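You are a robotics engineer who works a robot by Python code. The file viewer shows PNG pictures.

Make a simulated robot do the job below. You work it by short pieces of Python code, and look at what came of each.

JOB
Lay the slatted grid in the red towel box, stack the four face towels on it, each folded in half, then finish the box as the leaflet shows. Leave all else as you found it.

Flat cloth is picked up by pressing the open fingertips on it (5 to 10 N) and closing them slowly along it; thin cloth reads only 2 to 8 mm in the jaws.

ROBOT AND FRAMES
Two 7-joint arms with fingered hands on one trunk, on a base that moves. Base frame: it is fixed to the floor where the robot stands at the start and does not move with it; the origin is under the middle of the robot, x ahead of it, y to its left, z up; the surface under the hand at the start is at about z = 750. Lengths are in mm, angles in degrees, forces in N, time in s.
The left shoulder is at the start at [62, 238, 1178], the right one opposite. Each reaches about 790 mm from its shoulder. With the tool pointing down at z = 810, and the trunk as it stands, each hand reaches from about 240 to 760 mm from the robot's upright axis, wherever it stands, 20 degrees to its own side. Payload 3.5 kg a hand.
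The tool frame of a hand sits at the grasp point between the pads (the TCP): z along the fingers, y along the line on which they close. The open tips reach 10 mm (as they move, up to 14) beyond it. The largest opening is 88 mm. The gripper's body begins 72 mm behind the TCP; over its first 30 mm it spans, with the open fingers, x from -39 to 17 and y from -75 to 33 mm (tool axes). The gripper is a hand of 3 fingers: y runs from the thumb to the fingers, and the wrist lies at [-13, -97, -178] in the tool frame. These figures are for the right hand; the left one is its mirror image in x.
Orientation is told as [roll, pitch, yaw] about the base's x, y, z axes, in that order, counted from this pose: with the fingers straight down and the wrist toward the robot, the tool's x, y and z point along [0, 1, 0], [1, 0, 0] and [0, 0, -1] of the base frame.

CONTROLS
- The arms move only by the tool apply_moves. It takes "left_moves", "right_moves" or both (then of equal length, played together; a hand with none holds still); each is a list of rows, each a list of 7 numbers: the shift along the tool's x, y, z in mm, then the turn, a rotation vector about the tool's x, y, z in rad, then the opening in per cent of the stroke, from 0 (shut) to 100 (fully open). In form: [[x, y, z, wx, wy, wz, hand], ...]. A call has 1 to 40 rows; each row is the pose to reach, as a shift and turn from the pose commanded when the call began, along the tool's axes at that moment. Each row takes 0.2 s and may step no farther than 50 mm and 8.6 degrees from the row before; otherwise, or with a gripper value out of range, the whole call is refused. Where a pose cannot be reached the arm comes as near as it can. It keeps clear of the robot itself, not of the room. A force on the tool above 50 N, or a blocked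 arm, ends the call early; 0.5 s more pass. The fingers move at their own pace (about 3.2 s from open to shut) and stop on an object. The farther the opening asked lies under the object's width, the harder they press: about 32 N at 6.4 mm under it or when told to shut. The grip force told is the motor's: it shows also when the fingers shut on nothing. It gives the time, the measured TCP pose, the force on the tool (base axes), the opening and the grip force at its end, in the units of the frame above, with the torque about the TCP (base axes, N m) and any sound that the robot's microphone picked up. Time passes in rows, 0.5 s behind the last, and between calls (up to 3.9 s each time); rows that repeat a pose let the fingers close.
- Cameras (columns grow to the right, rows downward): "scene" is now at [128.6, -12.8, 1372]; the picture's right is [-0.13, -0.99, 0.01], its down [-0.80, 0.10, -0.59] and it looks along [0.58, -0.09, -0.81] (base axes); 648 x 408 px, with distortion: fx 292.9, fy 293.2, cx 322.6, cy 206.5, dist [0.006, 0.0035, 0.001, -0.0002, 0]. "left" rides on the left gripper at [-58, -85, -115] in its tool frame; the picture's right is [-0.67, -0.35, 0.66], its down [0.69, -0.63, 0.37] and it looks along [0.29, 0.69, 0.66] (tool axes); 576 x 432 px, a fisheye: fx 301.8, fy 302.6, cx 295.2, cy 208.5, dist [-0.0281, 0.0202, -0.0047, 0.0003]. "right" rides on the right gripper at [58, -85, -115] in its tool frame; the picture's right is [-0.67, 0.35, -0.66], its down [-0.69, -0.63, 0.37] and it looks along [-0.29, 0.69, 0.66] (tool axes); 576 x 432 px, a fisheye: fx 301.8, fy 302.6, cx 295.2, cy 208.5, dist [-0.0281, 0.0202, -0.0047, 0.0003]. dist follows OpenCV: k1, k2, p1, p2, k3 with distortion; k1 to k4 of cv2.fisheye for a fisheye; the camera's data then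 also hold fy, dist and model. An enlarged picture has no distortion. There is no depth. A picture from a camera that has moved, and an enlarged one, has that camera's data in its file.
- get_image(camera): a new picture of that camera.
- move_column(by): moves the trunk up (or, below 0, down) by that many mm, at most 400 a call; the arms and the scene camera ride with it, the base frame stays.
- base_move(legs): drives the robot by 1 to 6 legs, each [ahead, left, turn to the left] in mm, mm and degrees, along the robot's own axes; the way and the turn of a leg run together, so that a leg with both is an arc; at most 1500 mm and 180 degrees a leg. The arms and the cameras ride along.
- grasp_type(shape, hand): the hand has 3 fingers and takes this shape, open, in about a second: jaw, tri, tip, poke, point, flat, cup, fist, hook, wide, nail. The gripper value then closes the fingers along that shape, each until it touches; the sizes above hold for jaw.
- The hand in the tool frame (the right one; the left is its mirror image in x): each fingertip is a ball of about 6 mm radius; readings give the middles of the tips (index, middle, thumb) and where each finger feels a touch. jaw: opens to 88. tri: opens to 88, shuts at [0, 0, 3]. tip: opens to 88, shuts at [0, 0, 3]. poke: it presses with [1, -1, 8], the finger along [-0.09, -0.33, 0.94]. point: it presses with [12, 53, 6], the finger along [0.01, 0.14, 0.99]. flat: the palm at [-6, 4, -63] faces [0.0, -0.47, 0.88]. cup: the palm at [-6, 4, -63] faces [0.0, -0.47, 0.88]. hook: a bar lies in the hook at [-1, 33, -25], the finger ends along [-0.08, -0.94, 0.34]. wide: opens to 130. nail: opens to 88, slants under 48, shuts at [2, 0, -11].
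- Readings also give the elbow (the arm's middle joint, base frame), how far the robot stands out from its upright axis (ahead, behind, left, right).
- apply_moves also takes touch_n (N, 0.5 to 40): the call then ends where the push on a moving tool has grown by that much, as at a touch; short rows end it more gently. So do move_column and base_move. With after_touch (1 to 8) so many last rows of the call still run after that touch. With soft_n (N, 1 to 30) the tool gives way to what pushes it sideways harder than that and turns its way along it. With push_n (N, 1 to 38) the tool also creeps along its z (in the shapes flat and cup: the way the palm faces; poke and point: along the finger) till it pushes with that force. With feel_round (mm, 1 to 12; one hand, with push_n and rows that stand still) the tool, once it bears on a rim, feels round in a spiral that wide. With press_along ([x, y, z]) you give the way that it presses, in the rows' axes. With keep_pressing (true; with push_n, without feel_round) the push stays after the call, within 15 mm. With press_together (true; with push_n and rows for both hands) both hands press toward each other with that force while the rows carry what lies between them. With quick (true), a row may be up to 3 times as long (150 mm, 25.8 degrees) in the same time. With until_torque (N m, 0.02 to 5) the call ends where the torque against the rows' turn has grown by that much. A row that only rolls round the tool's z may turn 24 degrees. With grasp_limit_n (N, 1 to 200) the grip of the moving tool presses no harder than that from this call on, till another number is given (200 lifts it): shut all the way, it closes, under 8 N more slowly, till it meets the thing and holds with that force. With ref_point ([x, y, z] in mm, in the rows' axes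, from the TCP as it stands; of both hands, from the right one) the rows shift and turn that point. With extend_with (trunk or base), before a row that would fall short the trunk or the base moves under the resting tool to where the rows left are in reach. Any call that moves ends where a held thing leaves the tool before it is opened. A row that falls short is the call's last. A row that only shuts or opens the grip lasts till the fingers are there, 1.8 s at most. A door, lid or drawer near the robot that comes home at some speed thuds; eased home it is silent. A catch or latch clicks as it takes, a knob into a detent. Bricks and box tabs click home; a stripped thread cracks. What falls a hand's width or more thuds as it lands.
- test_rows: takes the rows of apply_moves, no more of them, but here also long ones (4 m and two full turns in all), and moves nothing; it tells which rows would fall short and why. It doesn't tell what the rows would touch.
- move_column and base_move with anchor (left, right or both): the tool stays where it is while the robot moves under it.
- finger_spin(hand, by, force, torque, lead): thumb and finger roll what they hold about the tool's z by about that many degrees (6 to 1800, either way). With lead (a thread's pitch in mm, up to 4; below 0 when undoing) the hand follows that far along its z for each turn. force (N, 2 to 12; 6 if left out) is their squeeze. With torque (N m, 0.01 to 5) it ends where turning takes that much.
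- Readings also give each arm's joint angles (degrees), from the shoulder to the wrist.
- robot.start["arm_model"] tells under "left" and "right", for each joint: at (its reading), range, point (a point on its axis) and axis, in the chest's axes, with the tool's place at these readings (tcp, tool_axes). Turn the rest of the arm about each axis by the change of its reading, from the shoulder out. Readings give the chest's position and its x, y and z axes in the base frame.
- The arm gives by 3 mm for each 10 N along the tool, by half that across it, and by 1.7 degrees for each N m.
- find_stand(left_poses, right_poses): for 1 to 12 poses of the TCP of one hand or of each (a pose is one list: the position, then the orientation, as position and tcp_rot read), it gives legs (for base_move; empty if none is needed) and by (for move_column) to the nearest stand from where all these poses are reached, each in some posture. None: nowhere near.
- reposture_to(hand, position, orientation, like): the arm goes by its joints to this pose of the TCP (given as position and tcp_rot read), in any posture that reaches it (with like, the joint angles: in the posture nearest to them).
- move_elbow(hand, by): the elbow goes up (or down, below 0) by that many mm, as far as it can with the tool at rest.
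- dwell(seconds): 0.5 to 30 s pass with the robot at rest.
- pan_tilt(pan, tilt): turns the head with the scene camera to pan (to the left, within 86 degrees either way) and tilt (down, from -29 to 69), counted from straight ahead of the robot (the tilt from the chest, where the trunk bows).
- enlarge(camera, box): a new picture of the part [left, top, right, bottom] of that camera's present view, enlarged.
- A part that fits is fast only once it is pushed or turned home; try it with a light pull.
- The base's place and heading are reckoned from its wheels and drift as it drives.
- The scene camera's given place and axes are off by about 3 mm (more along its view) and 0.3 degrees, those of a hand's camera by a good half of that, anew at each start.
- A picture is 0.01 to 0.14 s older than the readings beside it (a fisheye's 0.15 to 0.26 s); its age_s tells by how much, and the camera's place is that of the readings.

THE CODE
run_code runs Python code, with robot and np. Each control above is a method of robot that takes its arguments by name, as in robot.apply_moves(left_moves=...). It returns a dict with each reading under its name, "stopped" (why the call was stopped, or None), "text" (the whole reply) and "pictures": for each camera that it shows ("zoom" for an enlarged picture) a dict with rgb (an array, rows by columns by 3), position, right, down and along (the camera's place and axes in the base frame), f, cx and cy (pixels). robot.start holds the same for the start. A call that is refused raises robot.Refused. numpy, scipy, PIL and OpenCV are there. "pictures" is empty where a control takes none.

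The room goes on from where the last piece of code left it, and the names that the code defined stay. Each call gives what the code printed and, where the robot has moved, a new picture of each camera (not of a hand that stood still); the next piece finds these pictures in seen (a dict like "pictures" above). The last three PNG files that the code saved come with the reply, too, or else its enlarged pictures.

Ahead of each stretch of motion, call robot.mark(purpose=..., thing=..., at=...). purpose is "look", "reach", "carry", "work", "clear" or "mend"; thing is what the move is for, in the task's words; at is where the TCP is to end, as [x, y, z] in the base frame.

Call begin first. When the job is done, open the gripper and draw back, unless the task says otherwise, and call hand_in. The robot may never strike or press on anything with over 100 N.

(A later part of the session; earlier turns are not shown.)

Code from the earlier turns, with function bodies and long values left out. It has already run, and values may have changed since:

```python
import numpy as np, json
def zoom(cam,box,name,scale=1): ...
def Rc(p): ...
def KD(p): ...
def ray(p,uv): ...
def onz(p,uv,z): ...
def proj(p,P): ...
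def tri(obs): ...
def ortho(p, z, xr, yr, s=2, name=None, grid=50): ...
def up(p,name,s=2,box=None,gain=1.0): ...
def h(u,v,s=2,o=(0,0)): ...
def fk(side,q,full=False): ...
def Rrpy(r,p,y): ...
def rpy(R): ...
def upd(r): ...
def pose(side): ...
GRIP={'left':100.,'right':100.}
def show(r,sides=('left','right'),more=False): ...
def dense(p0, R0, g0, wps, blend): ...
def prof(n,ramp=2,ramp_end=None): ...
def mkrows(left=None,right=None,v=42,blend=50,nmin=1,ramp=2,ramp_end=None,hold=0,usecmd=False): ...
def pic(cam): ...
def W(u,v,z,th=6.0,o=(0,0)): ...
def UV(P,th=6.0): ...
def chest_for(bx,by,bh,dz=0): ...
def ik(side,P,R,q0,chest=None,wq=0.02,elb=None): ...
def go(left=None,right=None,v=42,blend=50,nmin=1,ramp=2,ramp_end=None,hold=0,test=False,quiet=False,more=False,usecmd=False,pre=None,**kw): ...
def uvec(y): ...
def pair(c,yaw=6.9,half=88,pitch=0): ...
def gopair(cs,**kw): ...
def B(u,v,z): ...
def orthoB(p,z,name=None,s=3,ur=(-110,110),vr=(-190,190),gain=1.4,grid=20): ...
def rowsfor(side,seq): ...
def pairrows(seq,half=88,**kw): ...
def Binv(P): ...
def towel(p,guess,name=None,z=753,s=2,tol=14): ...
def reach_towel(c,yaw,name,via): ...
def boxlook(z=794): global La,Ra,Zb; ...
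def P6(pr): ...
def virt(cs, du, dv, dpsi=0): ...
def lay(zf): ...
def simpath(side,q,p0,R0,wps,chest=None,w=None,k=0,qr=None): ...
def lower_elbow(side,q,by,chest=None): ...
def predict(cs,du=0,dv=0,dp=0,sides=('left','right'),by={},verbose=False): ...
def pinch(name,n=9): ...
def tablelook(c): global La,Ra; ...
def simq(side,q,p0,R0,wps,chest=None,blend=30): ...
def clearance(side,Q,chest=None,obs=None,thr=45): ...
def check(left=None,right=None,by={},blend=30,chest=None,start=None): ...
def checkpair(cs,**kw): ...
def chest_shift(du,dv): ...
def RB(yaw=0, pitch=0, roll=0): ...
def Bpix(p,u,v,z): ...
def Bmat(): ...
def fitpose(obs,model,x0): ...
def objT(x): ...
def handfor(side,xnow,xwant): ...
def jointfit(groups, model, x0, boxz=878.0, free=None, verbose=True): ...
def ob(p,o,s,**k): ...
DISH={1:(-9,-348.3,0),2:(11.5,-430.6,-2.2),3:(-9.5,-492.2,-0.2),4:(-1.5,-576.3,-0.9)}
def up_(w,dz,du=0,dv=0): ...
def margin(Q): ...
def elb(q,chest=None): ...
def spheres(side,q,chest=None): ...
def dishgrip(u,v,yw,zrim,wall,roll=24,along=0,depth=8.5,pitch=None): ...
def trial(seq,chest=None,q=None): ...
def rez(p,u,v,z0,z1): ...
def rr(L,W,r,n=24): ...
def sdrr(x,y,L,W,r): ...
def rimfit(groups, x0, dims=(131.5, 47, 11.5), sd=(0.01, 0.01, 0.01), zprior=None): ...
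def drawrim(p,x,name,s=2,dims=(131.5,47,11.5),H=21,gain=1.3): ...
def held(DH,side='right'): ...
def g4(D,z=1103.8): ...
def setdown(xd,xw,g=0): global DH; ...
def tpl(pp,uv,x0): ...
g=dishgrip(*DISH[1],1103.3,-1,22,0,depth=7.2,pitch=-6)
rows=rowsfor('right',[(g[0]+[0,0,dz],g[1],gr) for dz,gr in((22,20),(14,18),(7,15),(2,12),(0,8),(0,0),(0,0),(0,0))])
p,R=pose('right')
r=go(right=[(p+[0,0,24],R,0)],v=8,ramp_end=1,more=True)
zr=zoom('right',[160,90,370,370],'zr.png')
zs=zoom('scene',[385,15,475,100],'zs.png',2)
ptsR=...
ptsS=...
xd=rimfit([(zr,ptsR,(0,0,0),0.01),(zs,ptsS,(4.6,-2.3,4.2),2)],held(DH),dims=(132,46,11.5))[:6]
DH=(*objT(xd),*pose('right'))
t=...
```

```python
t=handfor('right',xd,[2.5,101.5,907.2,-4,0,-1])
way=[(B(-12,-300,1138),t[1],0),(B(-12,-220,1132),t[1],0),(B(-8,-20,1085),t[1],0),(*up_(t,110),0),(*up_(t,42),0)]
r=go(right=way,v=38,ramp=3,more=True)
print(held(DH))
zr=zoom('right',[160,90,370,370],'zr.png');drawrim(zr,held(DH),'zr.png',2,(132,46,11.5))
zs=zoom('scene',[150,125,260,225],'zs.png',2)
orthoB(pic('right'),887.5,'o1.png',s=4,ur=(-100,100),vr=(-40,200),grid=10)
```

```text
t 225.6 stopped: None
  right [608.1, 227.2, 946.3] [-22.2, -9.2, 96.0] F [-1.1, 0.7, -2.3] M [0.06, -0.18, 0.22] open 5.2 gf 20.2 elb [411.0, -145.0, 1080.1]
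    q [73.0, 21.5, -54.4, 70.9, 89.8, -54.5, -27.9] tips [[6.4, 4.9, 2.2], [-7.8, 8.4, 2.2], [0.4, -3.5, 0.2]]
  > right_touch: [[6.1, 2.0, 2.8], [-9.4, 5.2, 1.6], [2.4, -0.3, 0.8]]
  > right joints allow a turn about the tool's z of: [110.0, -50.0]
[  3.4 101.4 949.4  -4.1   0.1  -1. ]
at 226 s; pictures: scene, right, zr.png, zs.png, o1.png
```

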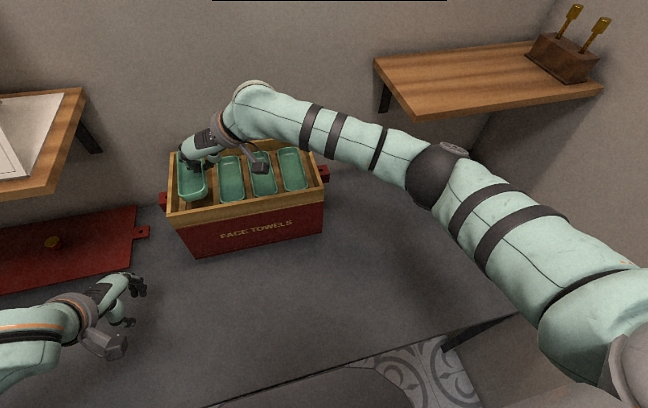

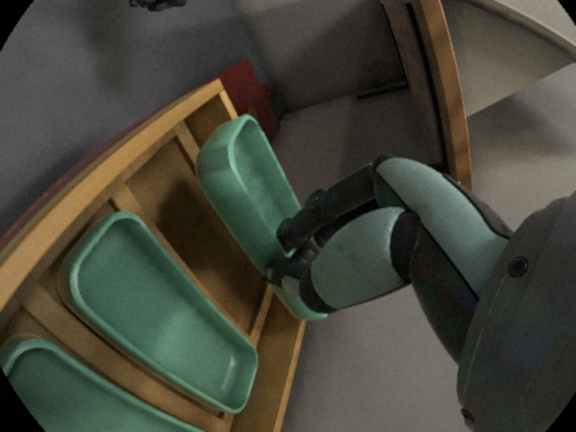

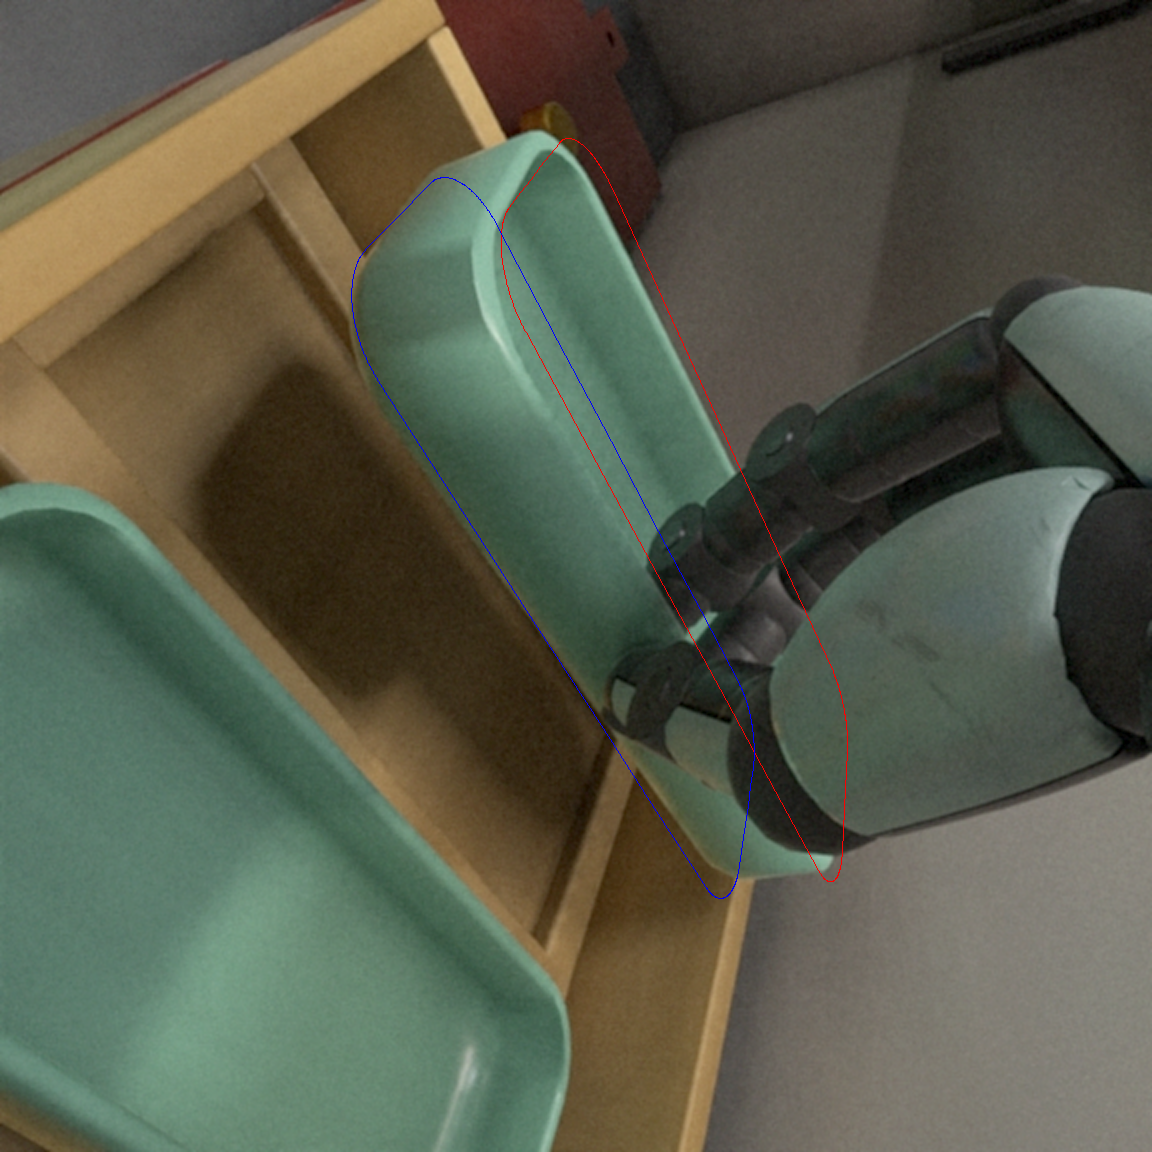

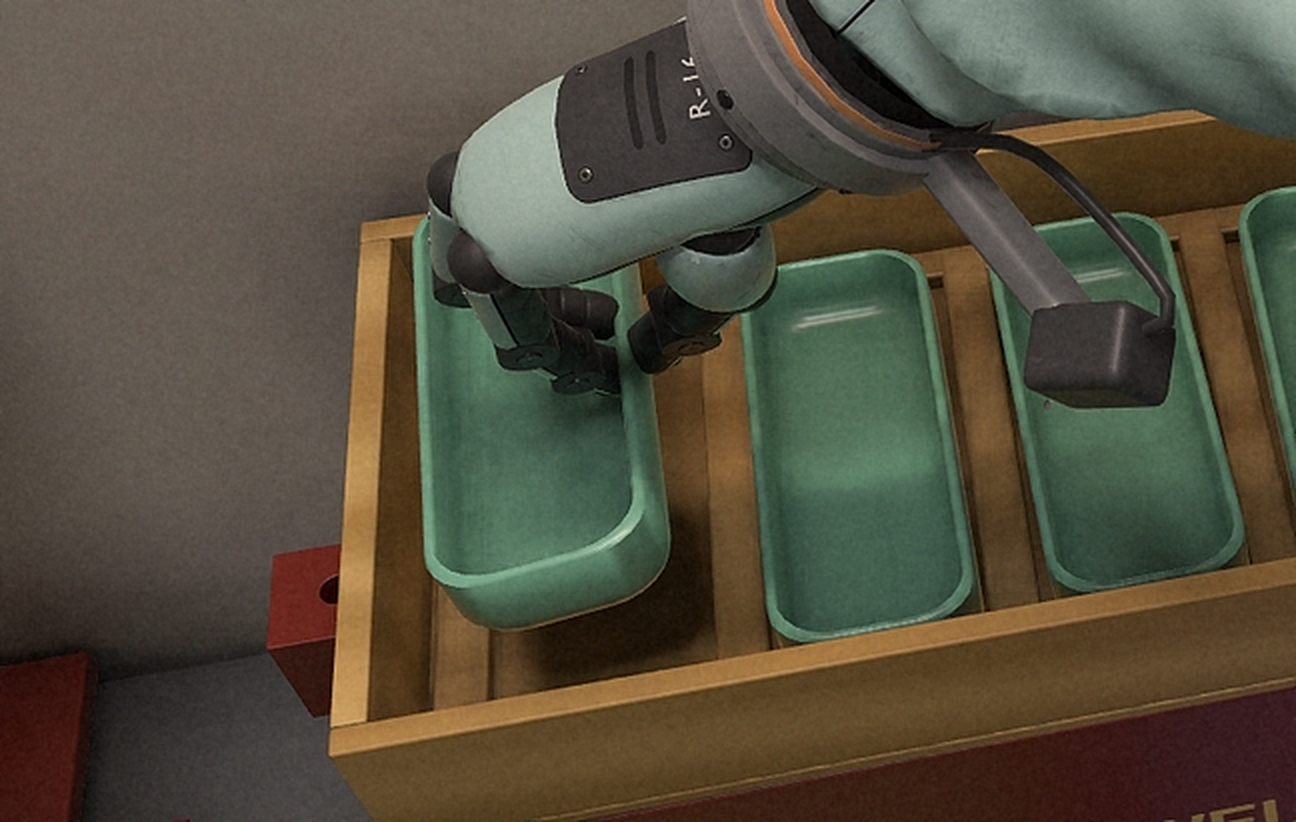

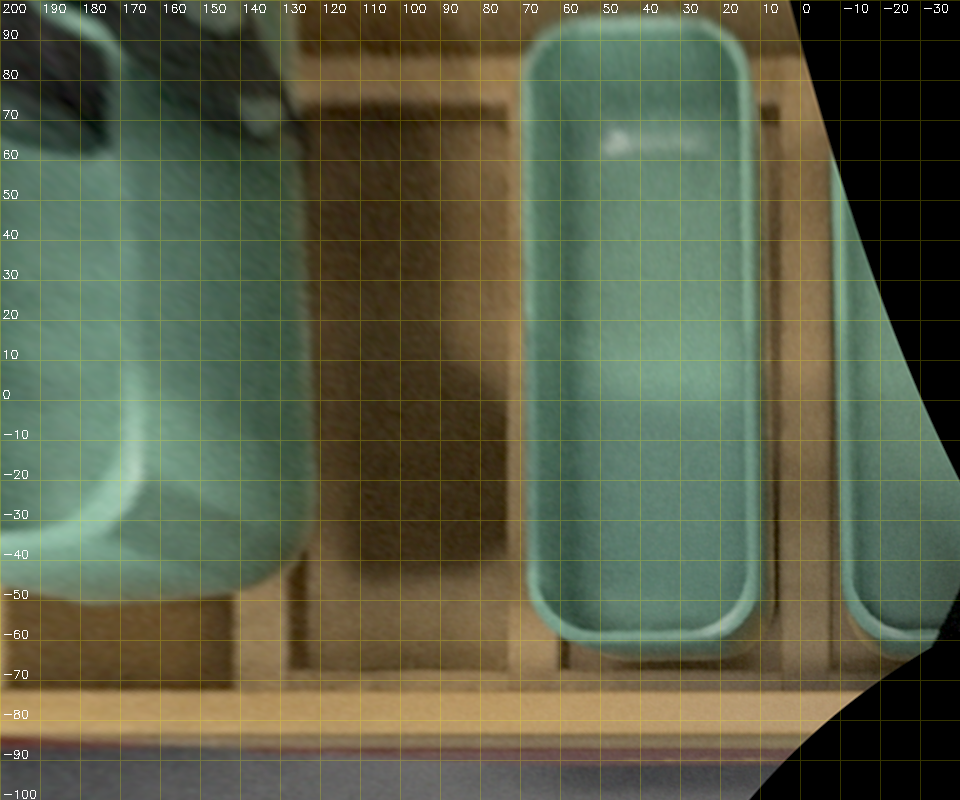

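```python
ptsR=[h(*v,2) for v in [(541,141),(566,153),(595,198),(645,295),(690,385),(733,470),(830,862),(815,860),(685,628),(640,560),(570,450),(510,355),(486,300),(485,240),(498,200),(520,168)]]
ptsS=[h(*v,2) for v in [(422,240),(423,330),(427,450),(431,548),(443,575),(475,582),(530,565),(590,547),(625,527),(640,490),(633,410),(625,300)]]
xd=rimfit([(zr,ptsR,(0,0,0),0.01),(zs,ptsS,(9,1,-3),2)],held(DH),dims=(132,46,11.5))[:6]
x_=rimfit([(zr,ptsR,(0,0,0),0.01)],held(DH),dims=(132,46,11.5))[:6]
drawrim(zr,xd,'zr.png',2,(132,46,11.5))
```

```text
pose [2.45, 101.53, 948.04, -4.74, -0.05, 2.18] sd [0.32, 0.57, 0.32, 0.2, 0.19, 0.25] dims [132.0, 46.0, 11.5] offs [0.0, -0.0, 0.0, 8.8, 3.2, -5.8] rms 0.53
pose [3.01, 102.66, 947.41, -4.4, -0.46, 1.49] sd [0.46, 0.88, 0.5, 0.28, 0.36, 0.63] dims [132.0, 46.0, 11.5] offs [0.0, 0.0, -0.0] rms 0.51
at 226 s; pictures: zr.png
```

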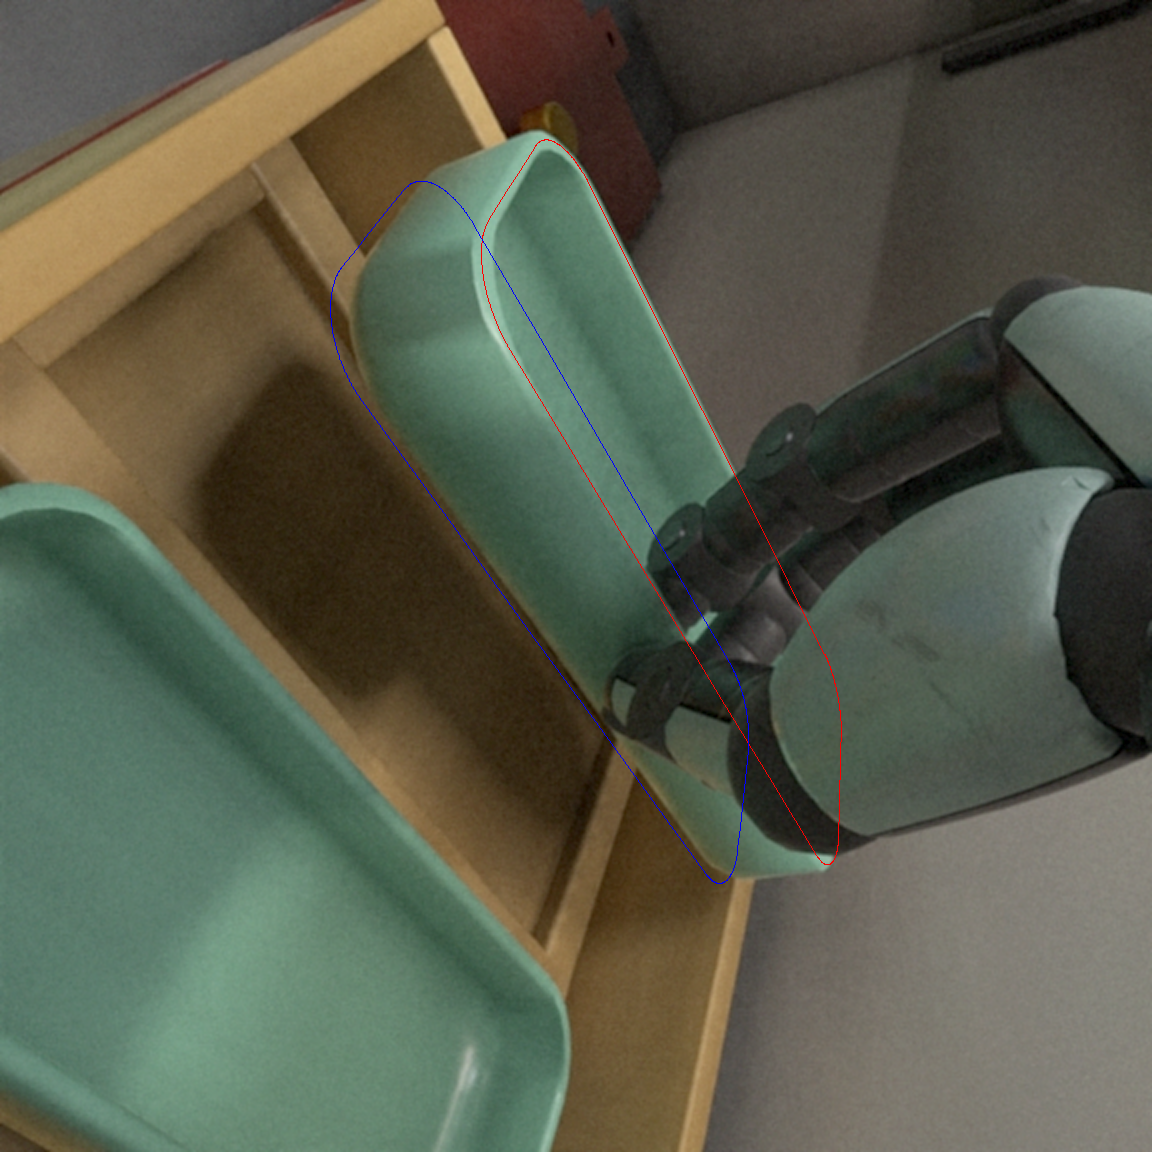

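```python
xd=(2*xd+x_)/3;DH=(*objT(xd),*pose('right'))
t=handfor('right',xd,[2.7,102.2,907.4,-4.3,0,-0.3]);print(Binv(t[0]),rpy(t[1]))
r=go(right=[(*up_(t,24),0),(*up_(t,9),0)],v=9,blend=8,more=True)
print(held(DH))
zr=zoom('right',[160,90,370,370],'zr.png');drawrim(zr,held(DH),'zr.png',2,(132,46,11.5))
zs=zoom('scene',[165,150,235,220],'zs.png',2)
```

```text
[  1.2  76.6 905.7] [-22.   -9.5  93.7]
t 227.2 stopped: None
  right [607.3, 228.0, 914.8] [-22.2, -9.8, 93.7] F [0.3, 0.2, -1.4] M [0.0, 0.2, 0.24] open 5.0 gf 19.7 elb [404.0, -144.0, 1062.0]
    q [69.9, 20.2, -55.5, 70.0, 84.5, -50.3, -27.1] tips [[6.4, 4.9, 2.2], [-7.8, 8.4, 2.2], [0.6, -4.4, 1.3]]
  > right_touch: [[5.9, 2.0, 1.0], [-9.2, 4.4, 1.1], [2.8, 0.5, 1.8]]
  > right joints allow a turn about the tool's z of: [100.0, -50.0]
[  3.  102.7 916.6  -4.   -0.2  -0.3]
at 227 s; pictures: scene, right, zr.png, zs.png
```

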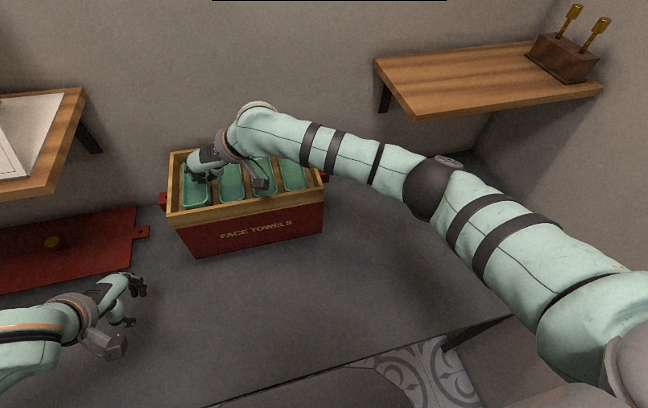

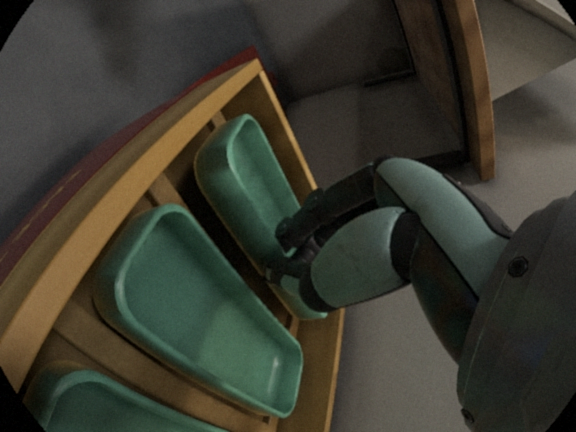

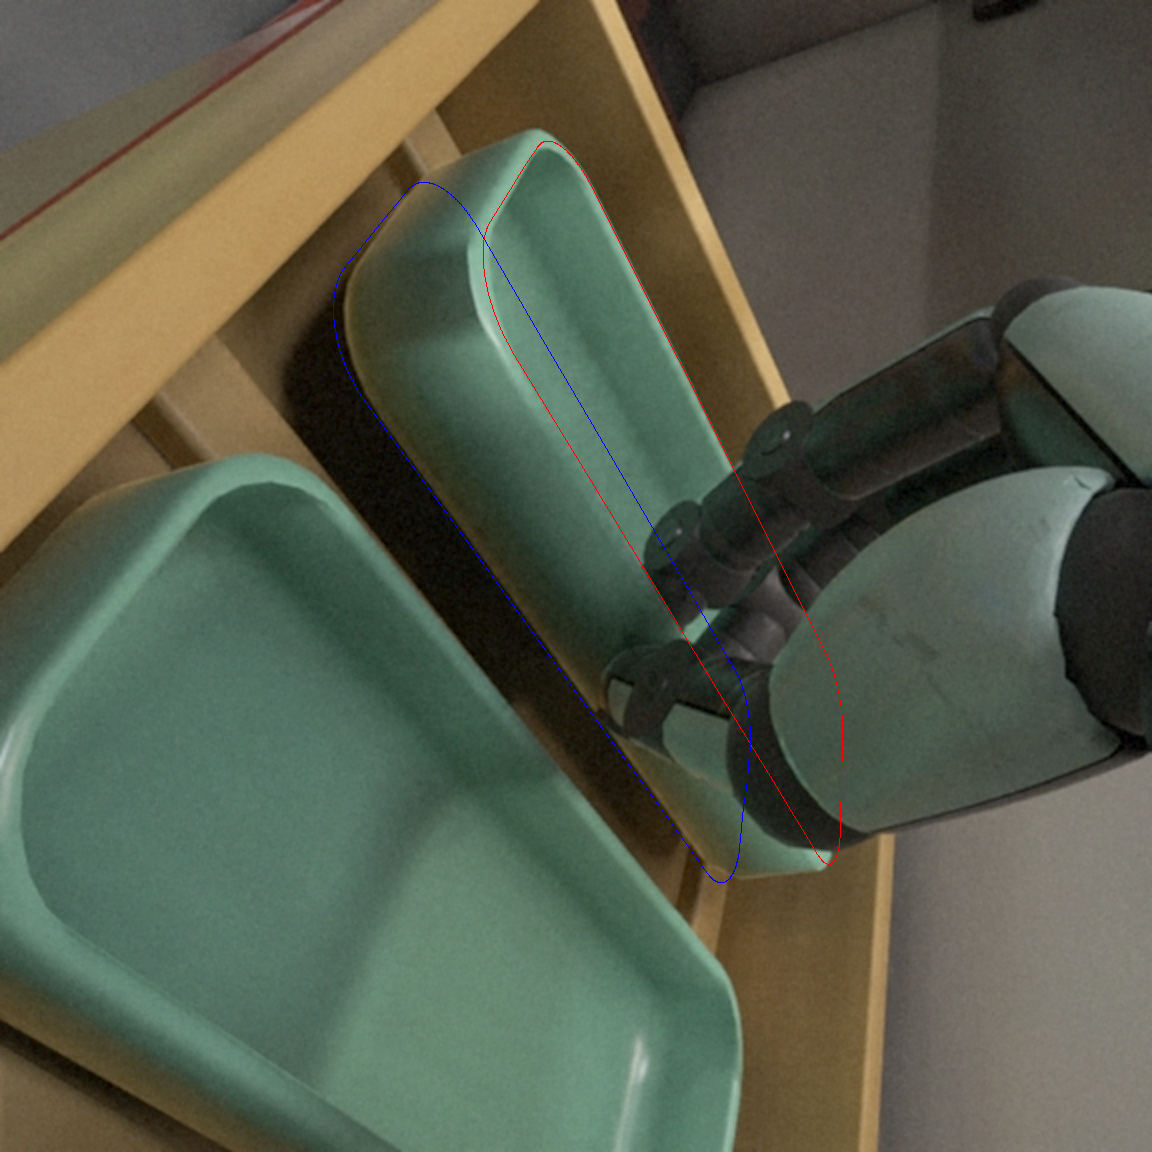

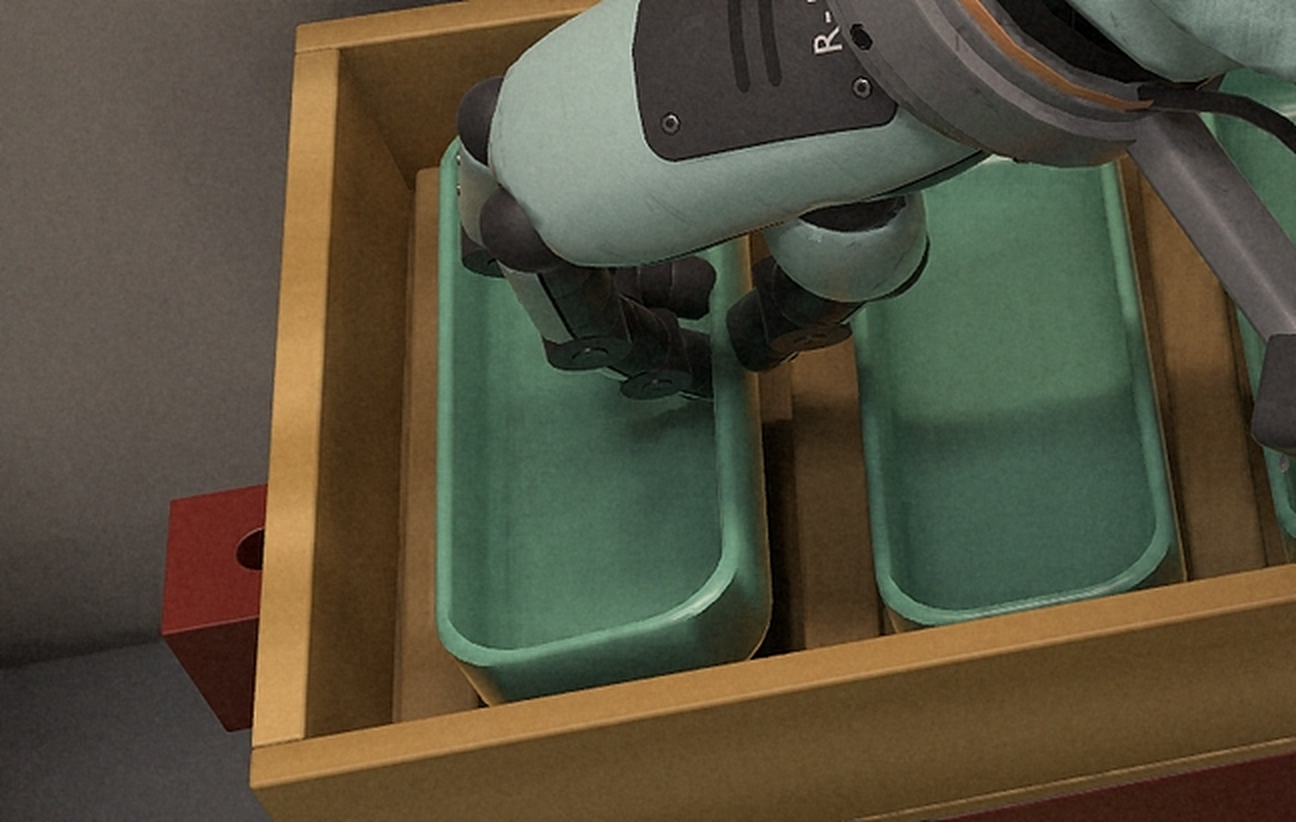

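```python
xd=held(DH)
r=setdown(xd,[2.9,101.9,906.9,-4,0,-0.2])
zr=zoom('right',[160,90,370,370],'zr.png');drawrim(zr,held(DH),'zr.png',2,(132,46,11.5))
zs=zoom('scene',[165,150,235,220],'zs.png',2)
```

```text
t 228.9 stopped: None
  right [607.2, 226.9, 905.5] [-22.1, -9.8, 93.7] F [-1.2, 0.8, -1.1] M [-0.13, -0.05, 0.15] open 5.4 gf 20.4 elb [402.0, -144.0, 1057.0]
    q [69.1, 19.9, -55.7, 69.3, 84.2, -49.4, -28.4] tips [[3.3, 4.8, 2.3], [-8.1, 7.2, 1.5], [0.6, -4.4, 1.3]]
  > right_touch: [[3.0, 1.9, 1.7], [-8.6, 2.6, 0.5], [-0.2, -0.9, 0.5]]
  > right joints allow a turn about the tool's z of: [100.0, -50.0]
[  2.7 101.7 907.3  -4.   -0.1  -0.3]
at 229 s; pictures: scene, right, zr.png, zs.png
```

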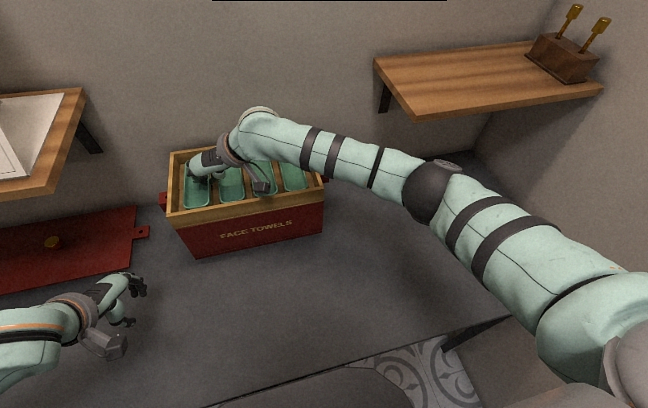

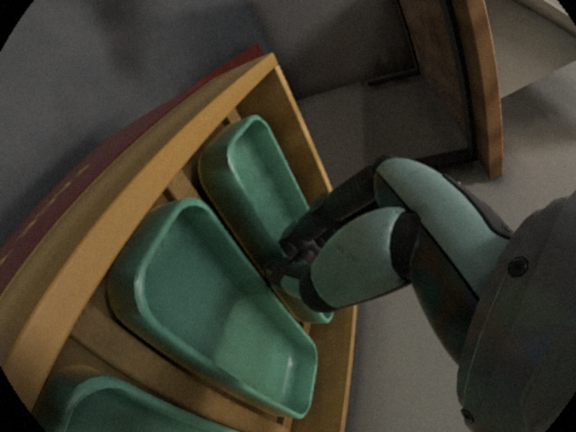

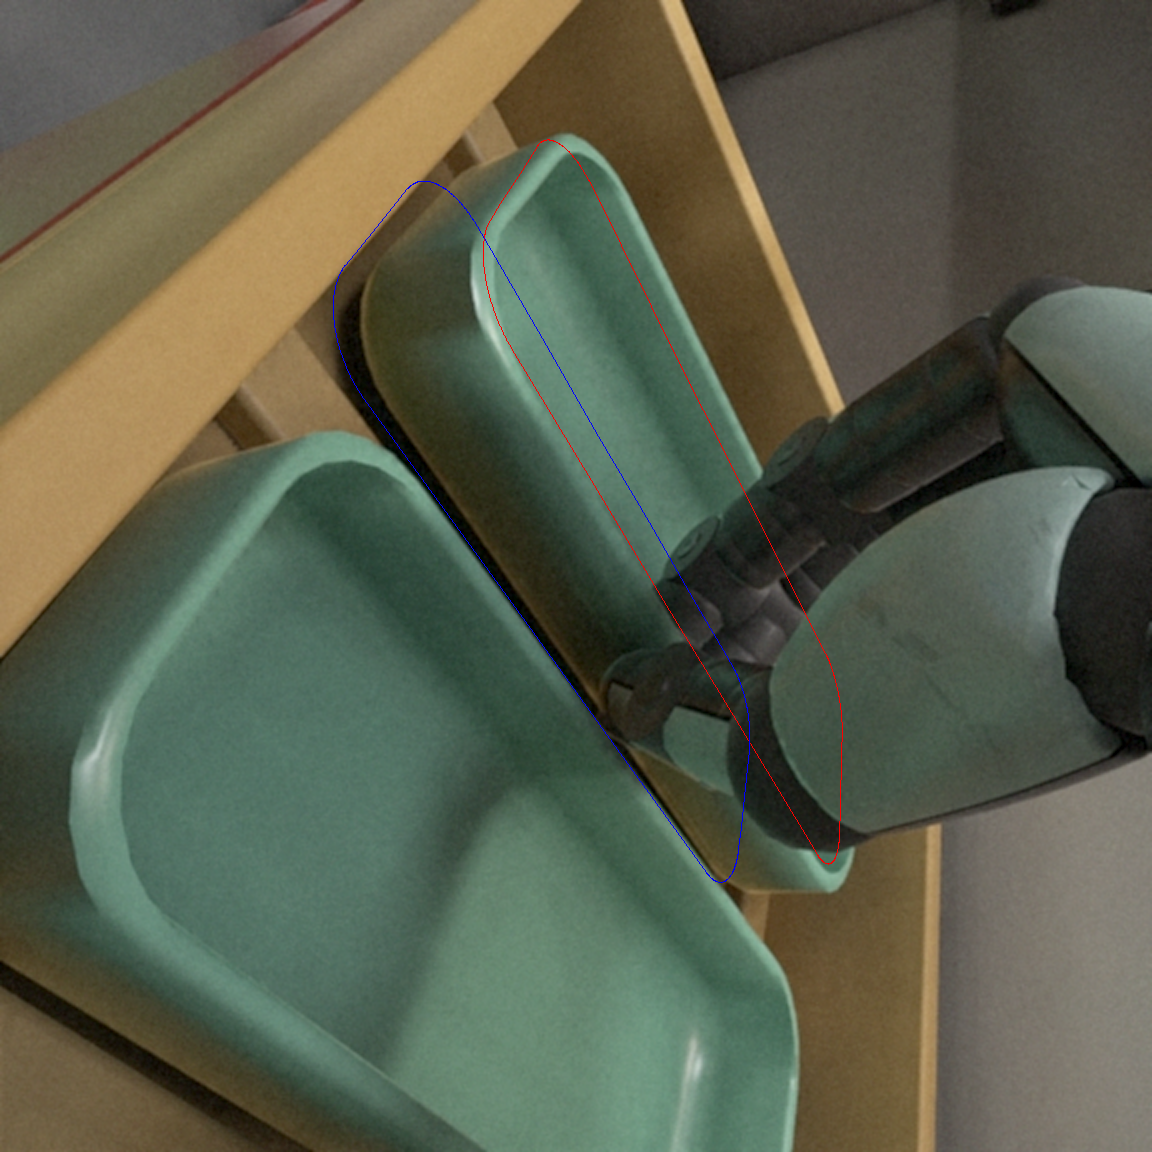

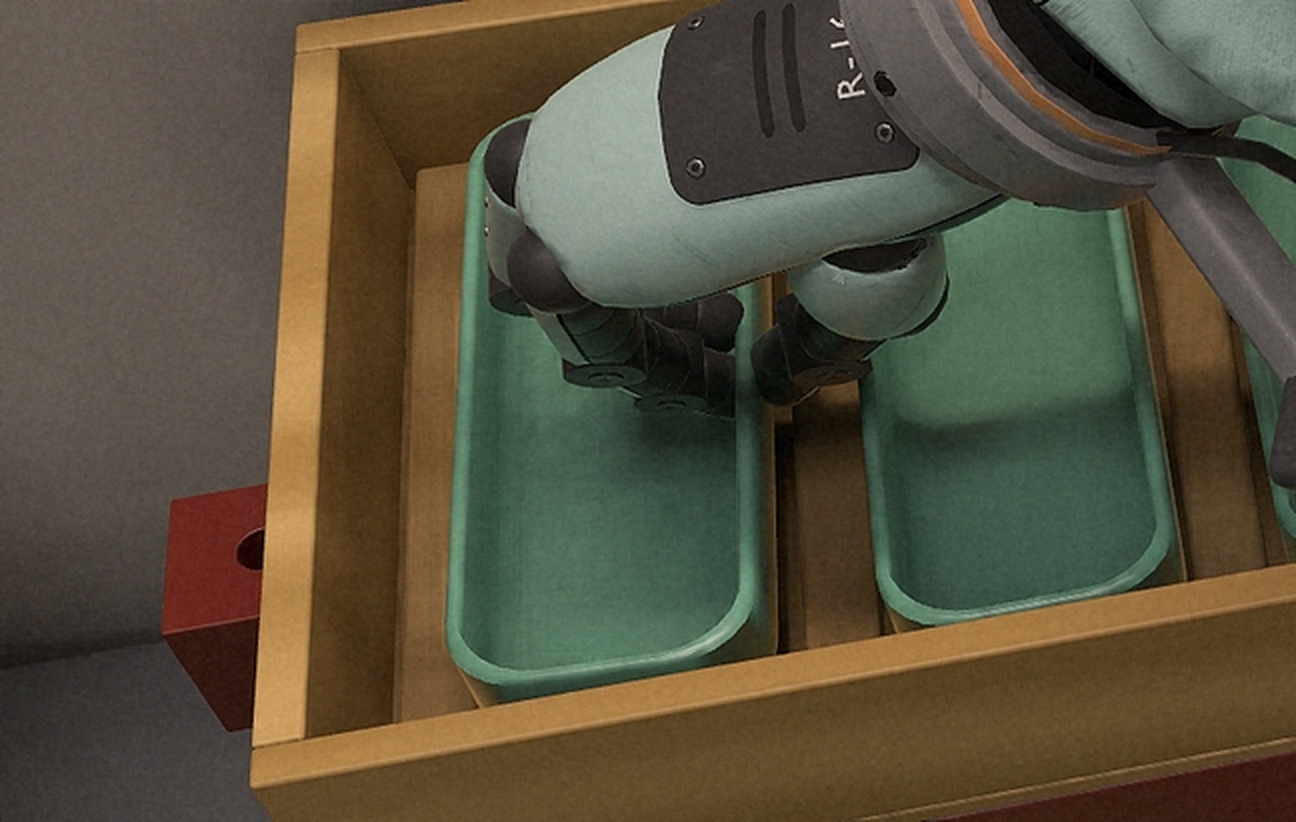

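```python
ptsR=[h(*v,2) for v in [(566,143),(592,153),(622,195),(675,300),(720,390),(760,472),(850,858),(833,882),(812,862),(685,640),(645,570),(570,445),(510,350),(484,298),(484,240),(502,208),(535,172)]]
ptsS=[h(*v,2) for v in [(476,170),(467,330),(460,480),(454,630),(467,661),(510,678),(590,671),(670,662),(715,645),(745,600),(748,500),(748,300),(492,135)]]
x1_=rimfit([(zr,ptsR,(0,0,0),0.01),(zs,ptsS,(9,2.5,-5),2)],held(DH),dims=(132,46,11.5))[:6]
# the seated neighbour, as a yardstick
ptsN=[h(*v,2) for v in [(330,445),(385,463),(440,525),(540,660),(640,790),(720,900),(775,980),(794,1050),(788,1120),(160,935),(105,870),(96,800),(115,720),(160,640),(230,545),(285,470)]]
ptsNS=[h(*v,2) for v in [(868,400),(876,490),(884,575),(900,603),(945,618),(1020,608),(1090,594),(1140,574),(1163,535),(1148,420),(1128,300),(1115,220)]]
x2_=rimfit([(zr,ptsN,(0,0,0),0.01),(zs,ptsNS,(9,2.5,-5),2)],[2.5,34,905.5,0,0,0],dims=(132,46,11.5))[:6]
```

```text
pose [3.72, 100.73, 909.67, 2.01, -1.38, -2.5] sd [0.33, 0.51, 0.26, 0.25, 0.19, 0.26] dims [132.0, 46.0, 11.5] offs [-0.0, -0.0, 0.0, 9.7, 2.9, -5.7] rms 0.41
pose [2.53, 32.93, 904.89, 0.77, 0.34, 0.58] sd [0.44, 0.43, 0.53, 0.61, 0.24, 0.24] dims [132.0, 46.0, 11.5] offs [-0.0, 0.0, 0.0, 9.4, 0.4, -5.9] rms 0.22
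at 229 s; pictures: none, as the robot has not moved
```

```python
orthoB(zs,887.5,'o2.png',s=7,ur=(-70,90),vr=(50,150),grid=10,gain=2)
zr_=zoom('right',[170,100,270,200],'zr.png');up(zr_,'zr.png',2,gain=1.8)
orthoB(zr,887.5,'o1.png',s=7,ur=(-85,90),vr=(50,160),grid=10,gain=2)
```

```text
at 229 s; pictures: o2.png, zr.png, o1.png
```

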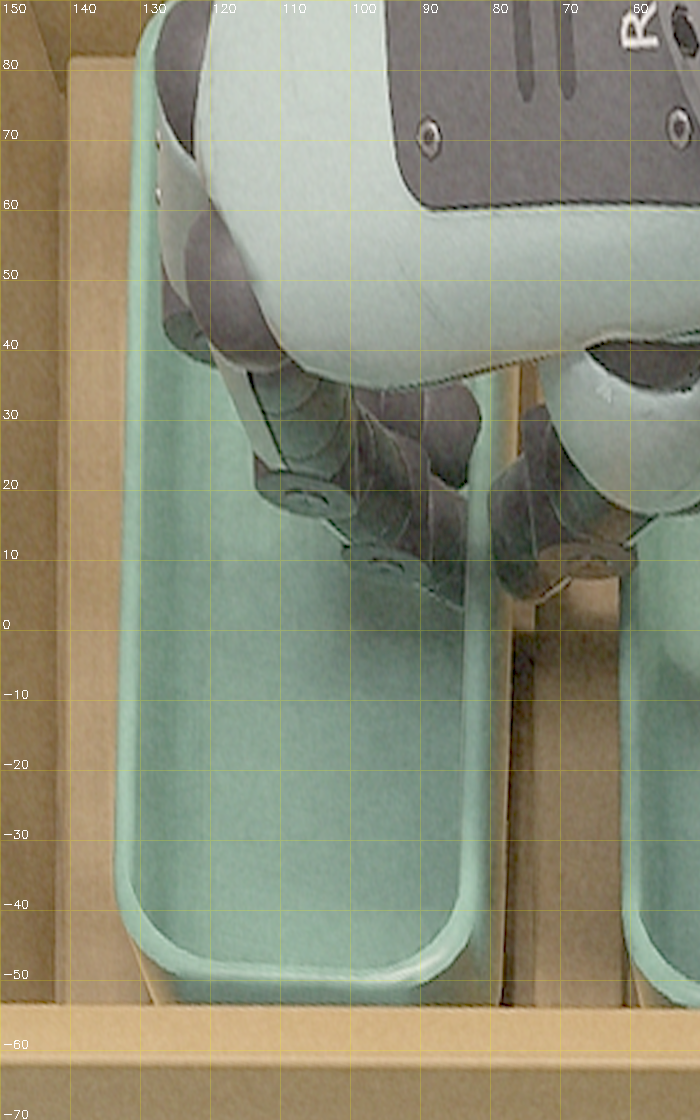

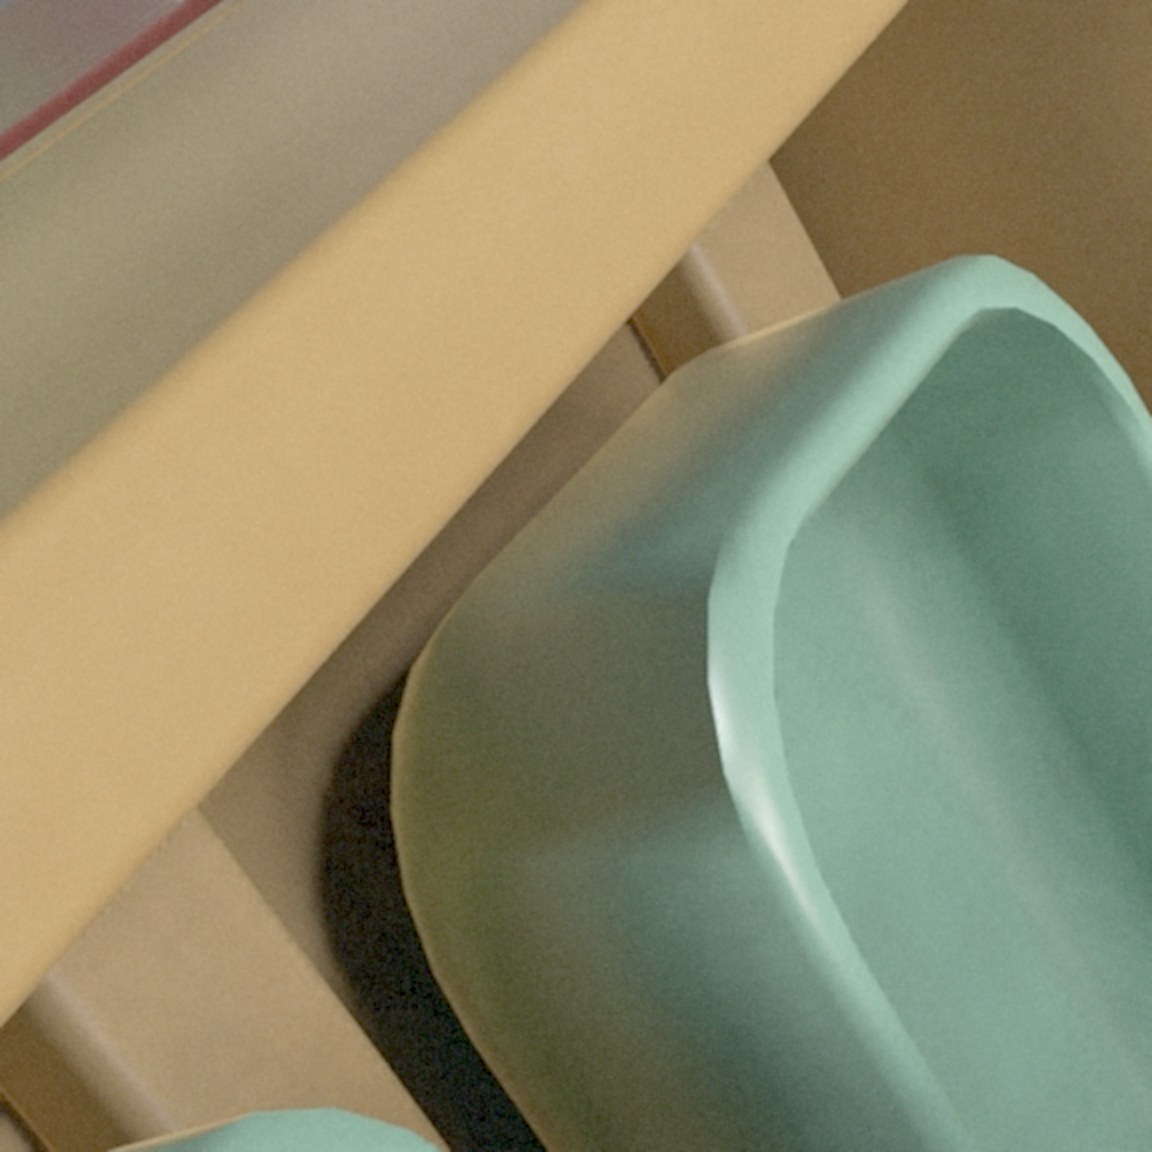

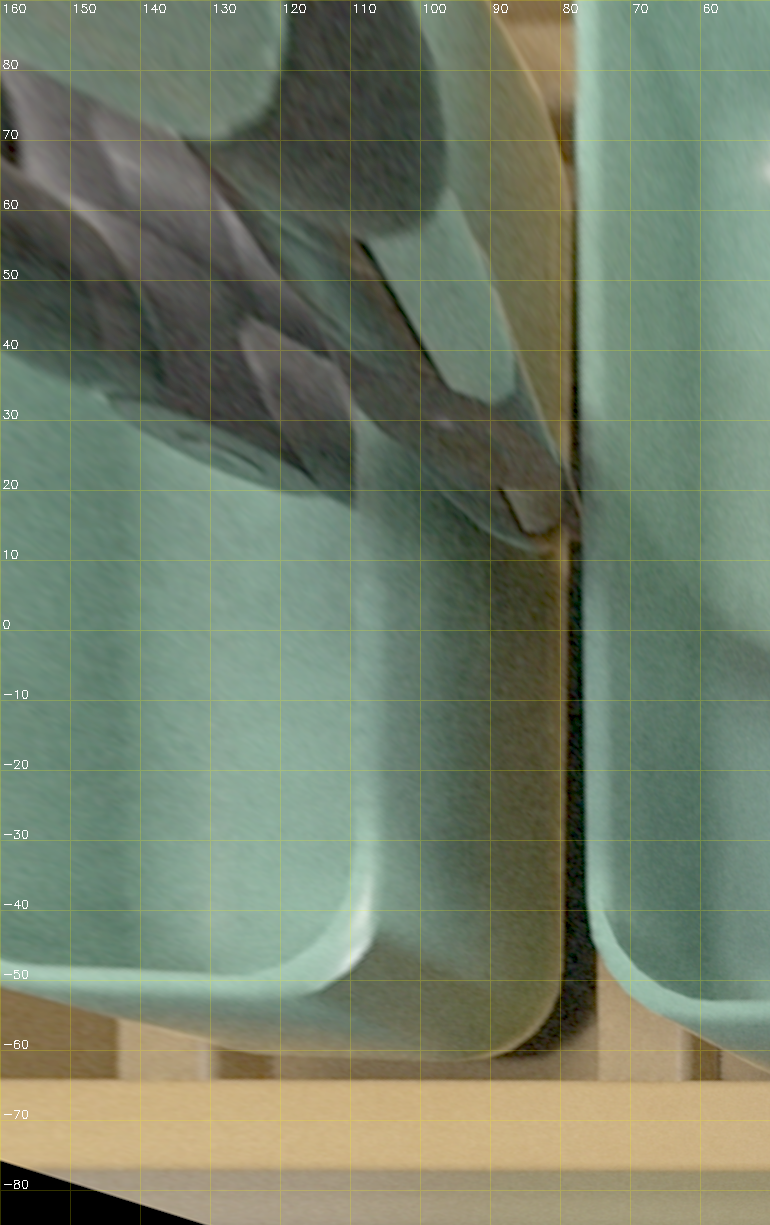

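```python
xd=x1_
r=setdown(xd,[1.4,100.2,906.2,0.5,-0.3,-0.4])
zr=zoom('right',[160,90,370,370],'zr.png');drawrim(zr,held(DH),'zr.png',2,(132,46,11.5))
zs=zoom('scene',[165,150,235,220],'zs.png',2)
orthoB(zs,887.5,'o2.png',s=7,ur=(-70,90),vr=(50,150),grid=10,gain=2)
```

```text
t 230.4 stopped: None
  right [606.1, 226.3, 902.5] [-20.7, -8.0, 95.5] F [0.5, 0.6, -2.9] M [0.05, 0.11, 0.14] open 6.0 gf 20.4 elb [403.0, -138.0, 1062.0]
    q [70.1, 19.0, -55.6, 66.7, 88.7, -52.3, -31.6] tips [[2.8, 5.4, 1.6], [-8.1, 7.2, 1.5], [0.9, -4.6, 1.2]]
  > right_touch: [[3.0, 2.7, 3.0], [-8.1, 3.2, 1.2], [1.2, 0.2, 0.8]]
  > right joints allow a turn about the tool's z of: [100.0, -40.0]
[  1.8 100.4 905.9   0.2   0.   -0.5]
at 230 s; pictures: scene, right, zr.png, zs.png, o2.png
```

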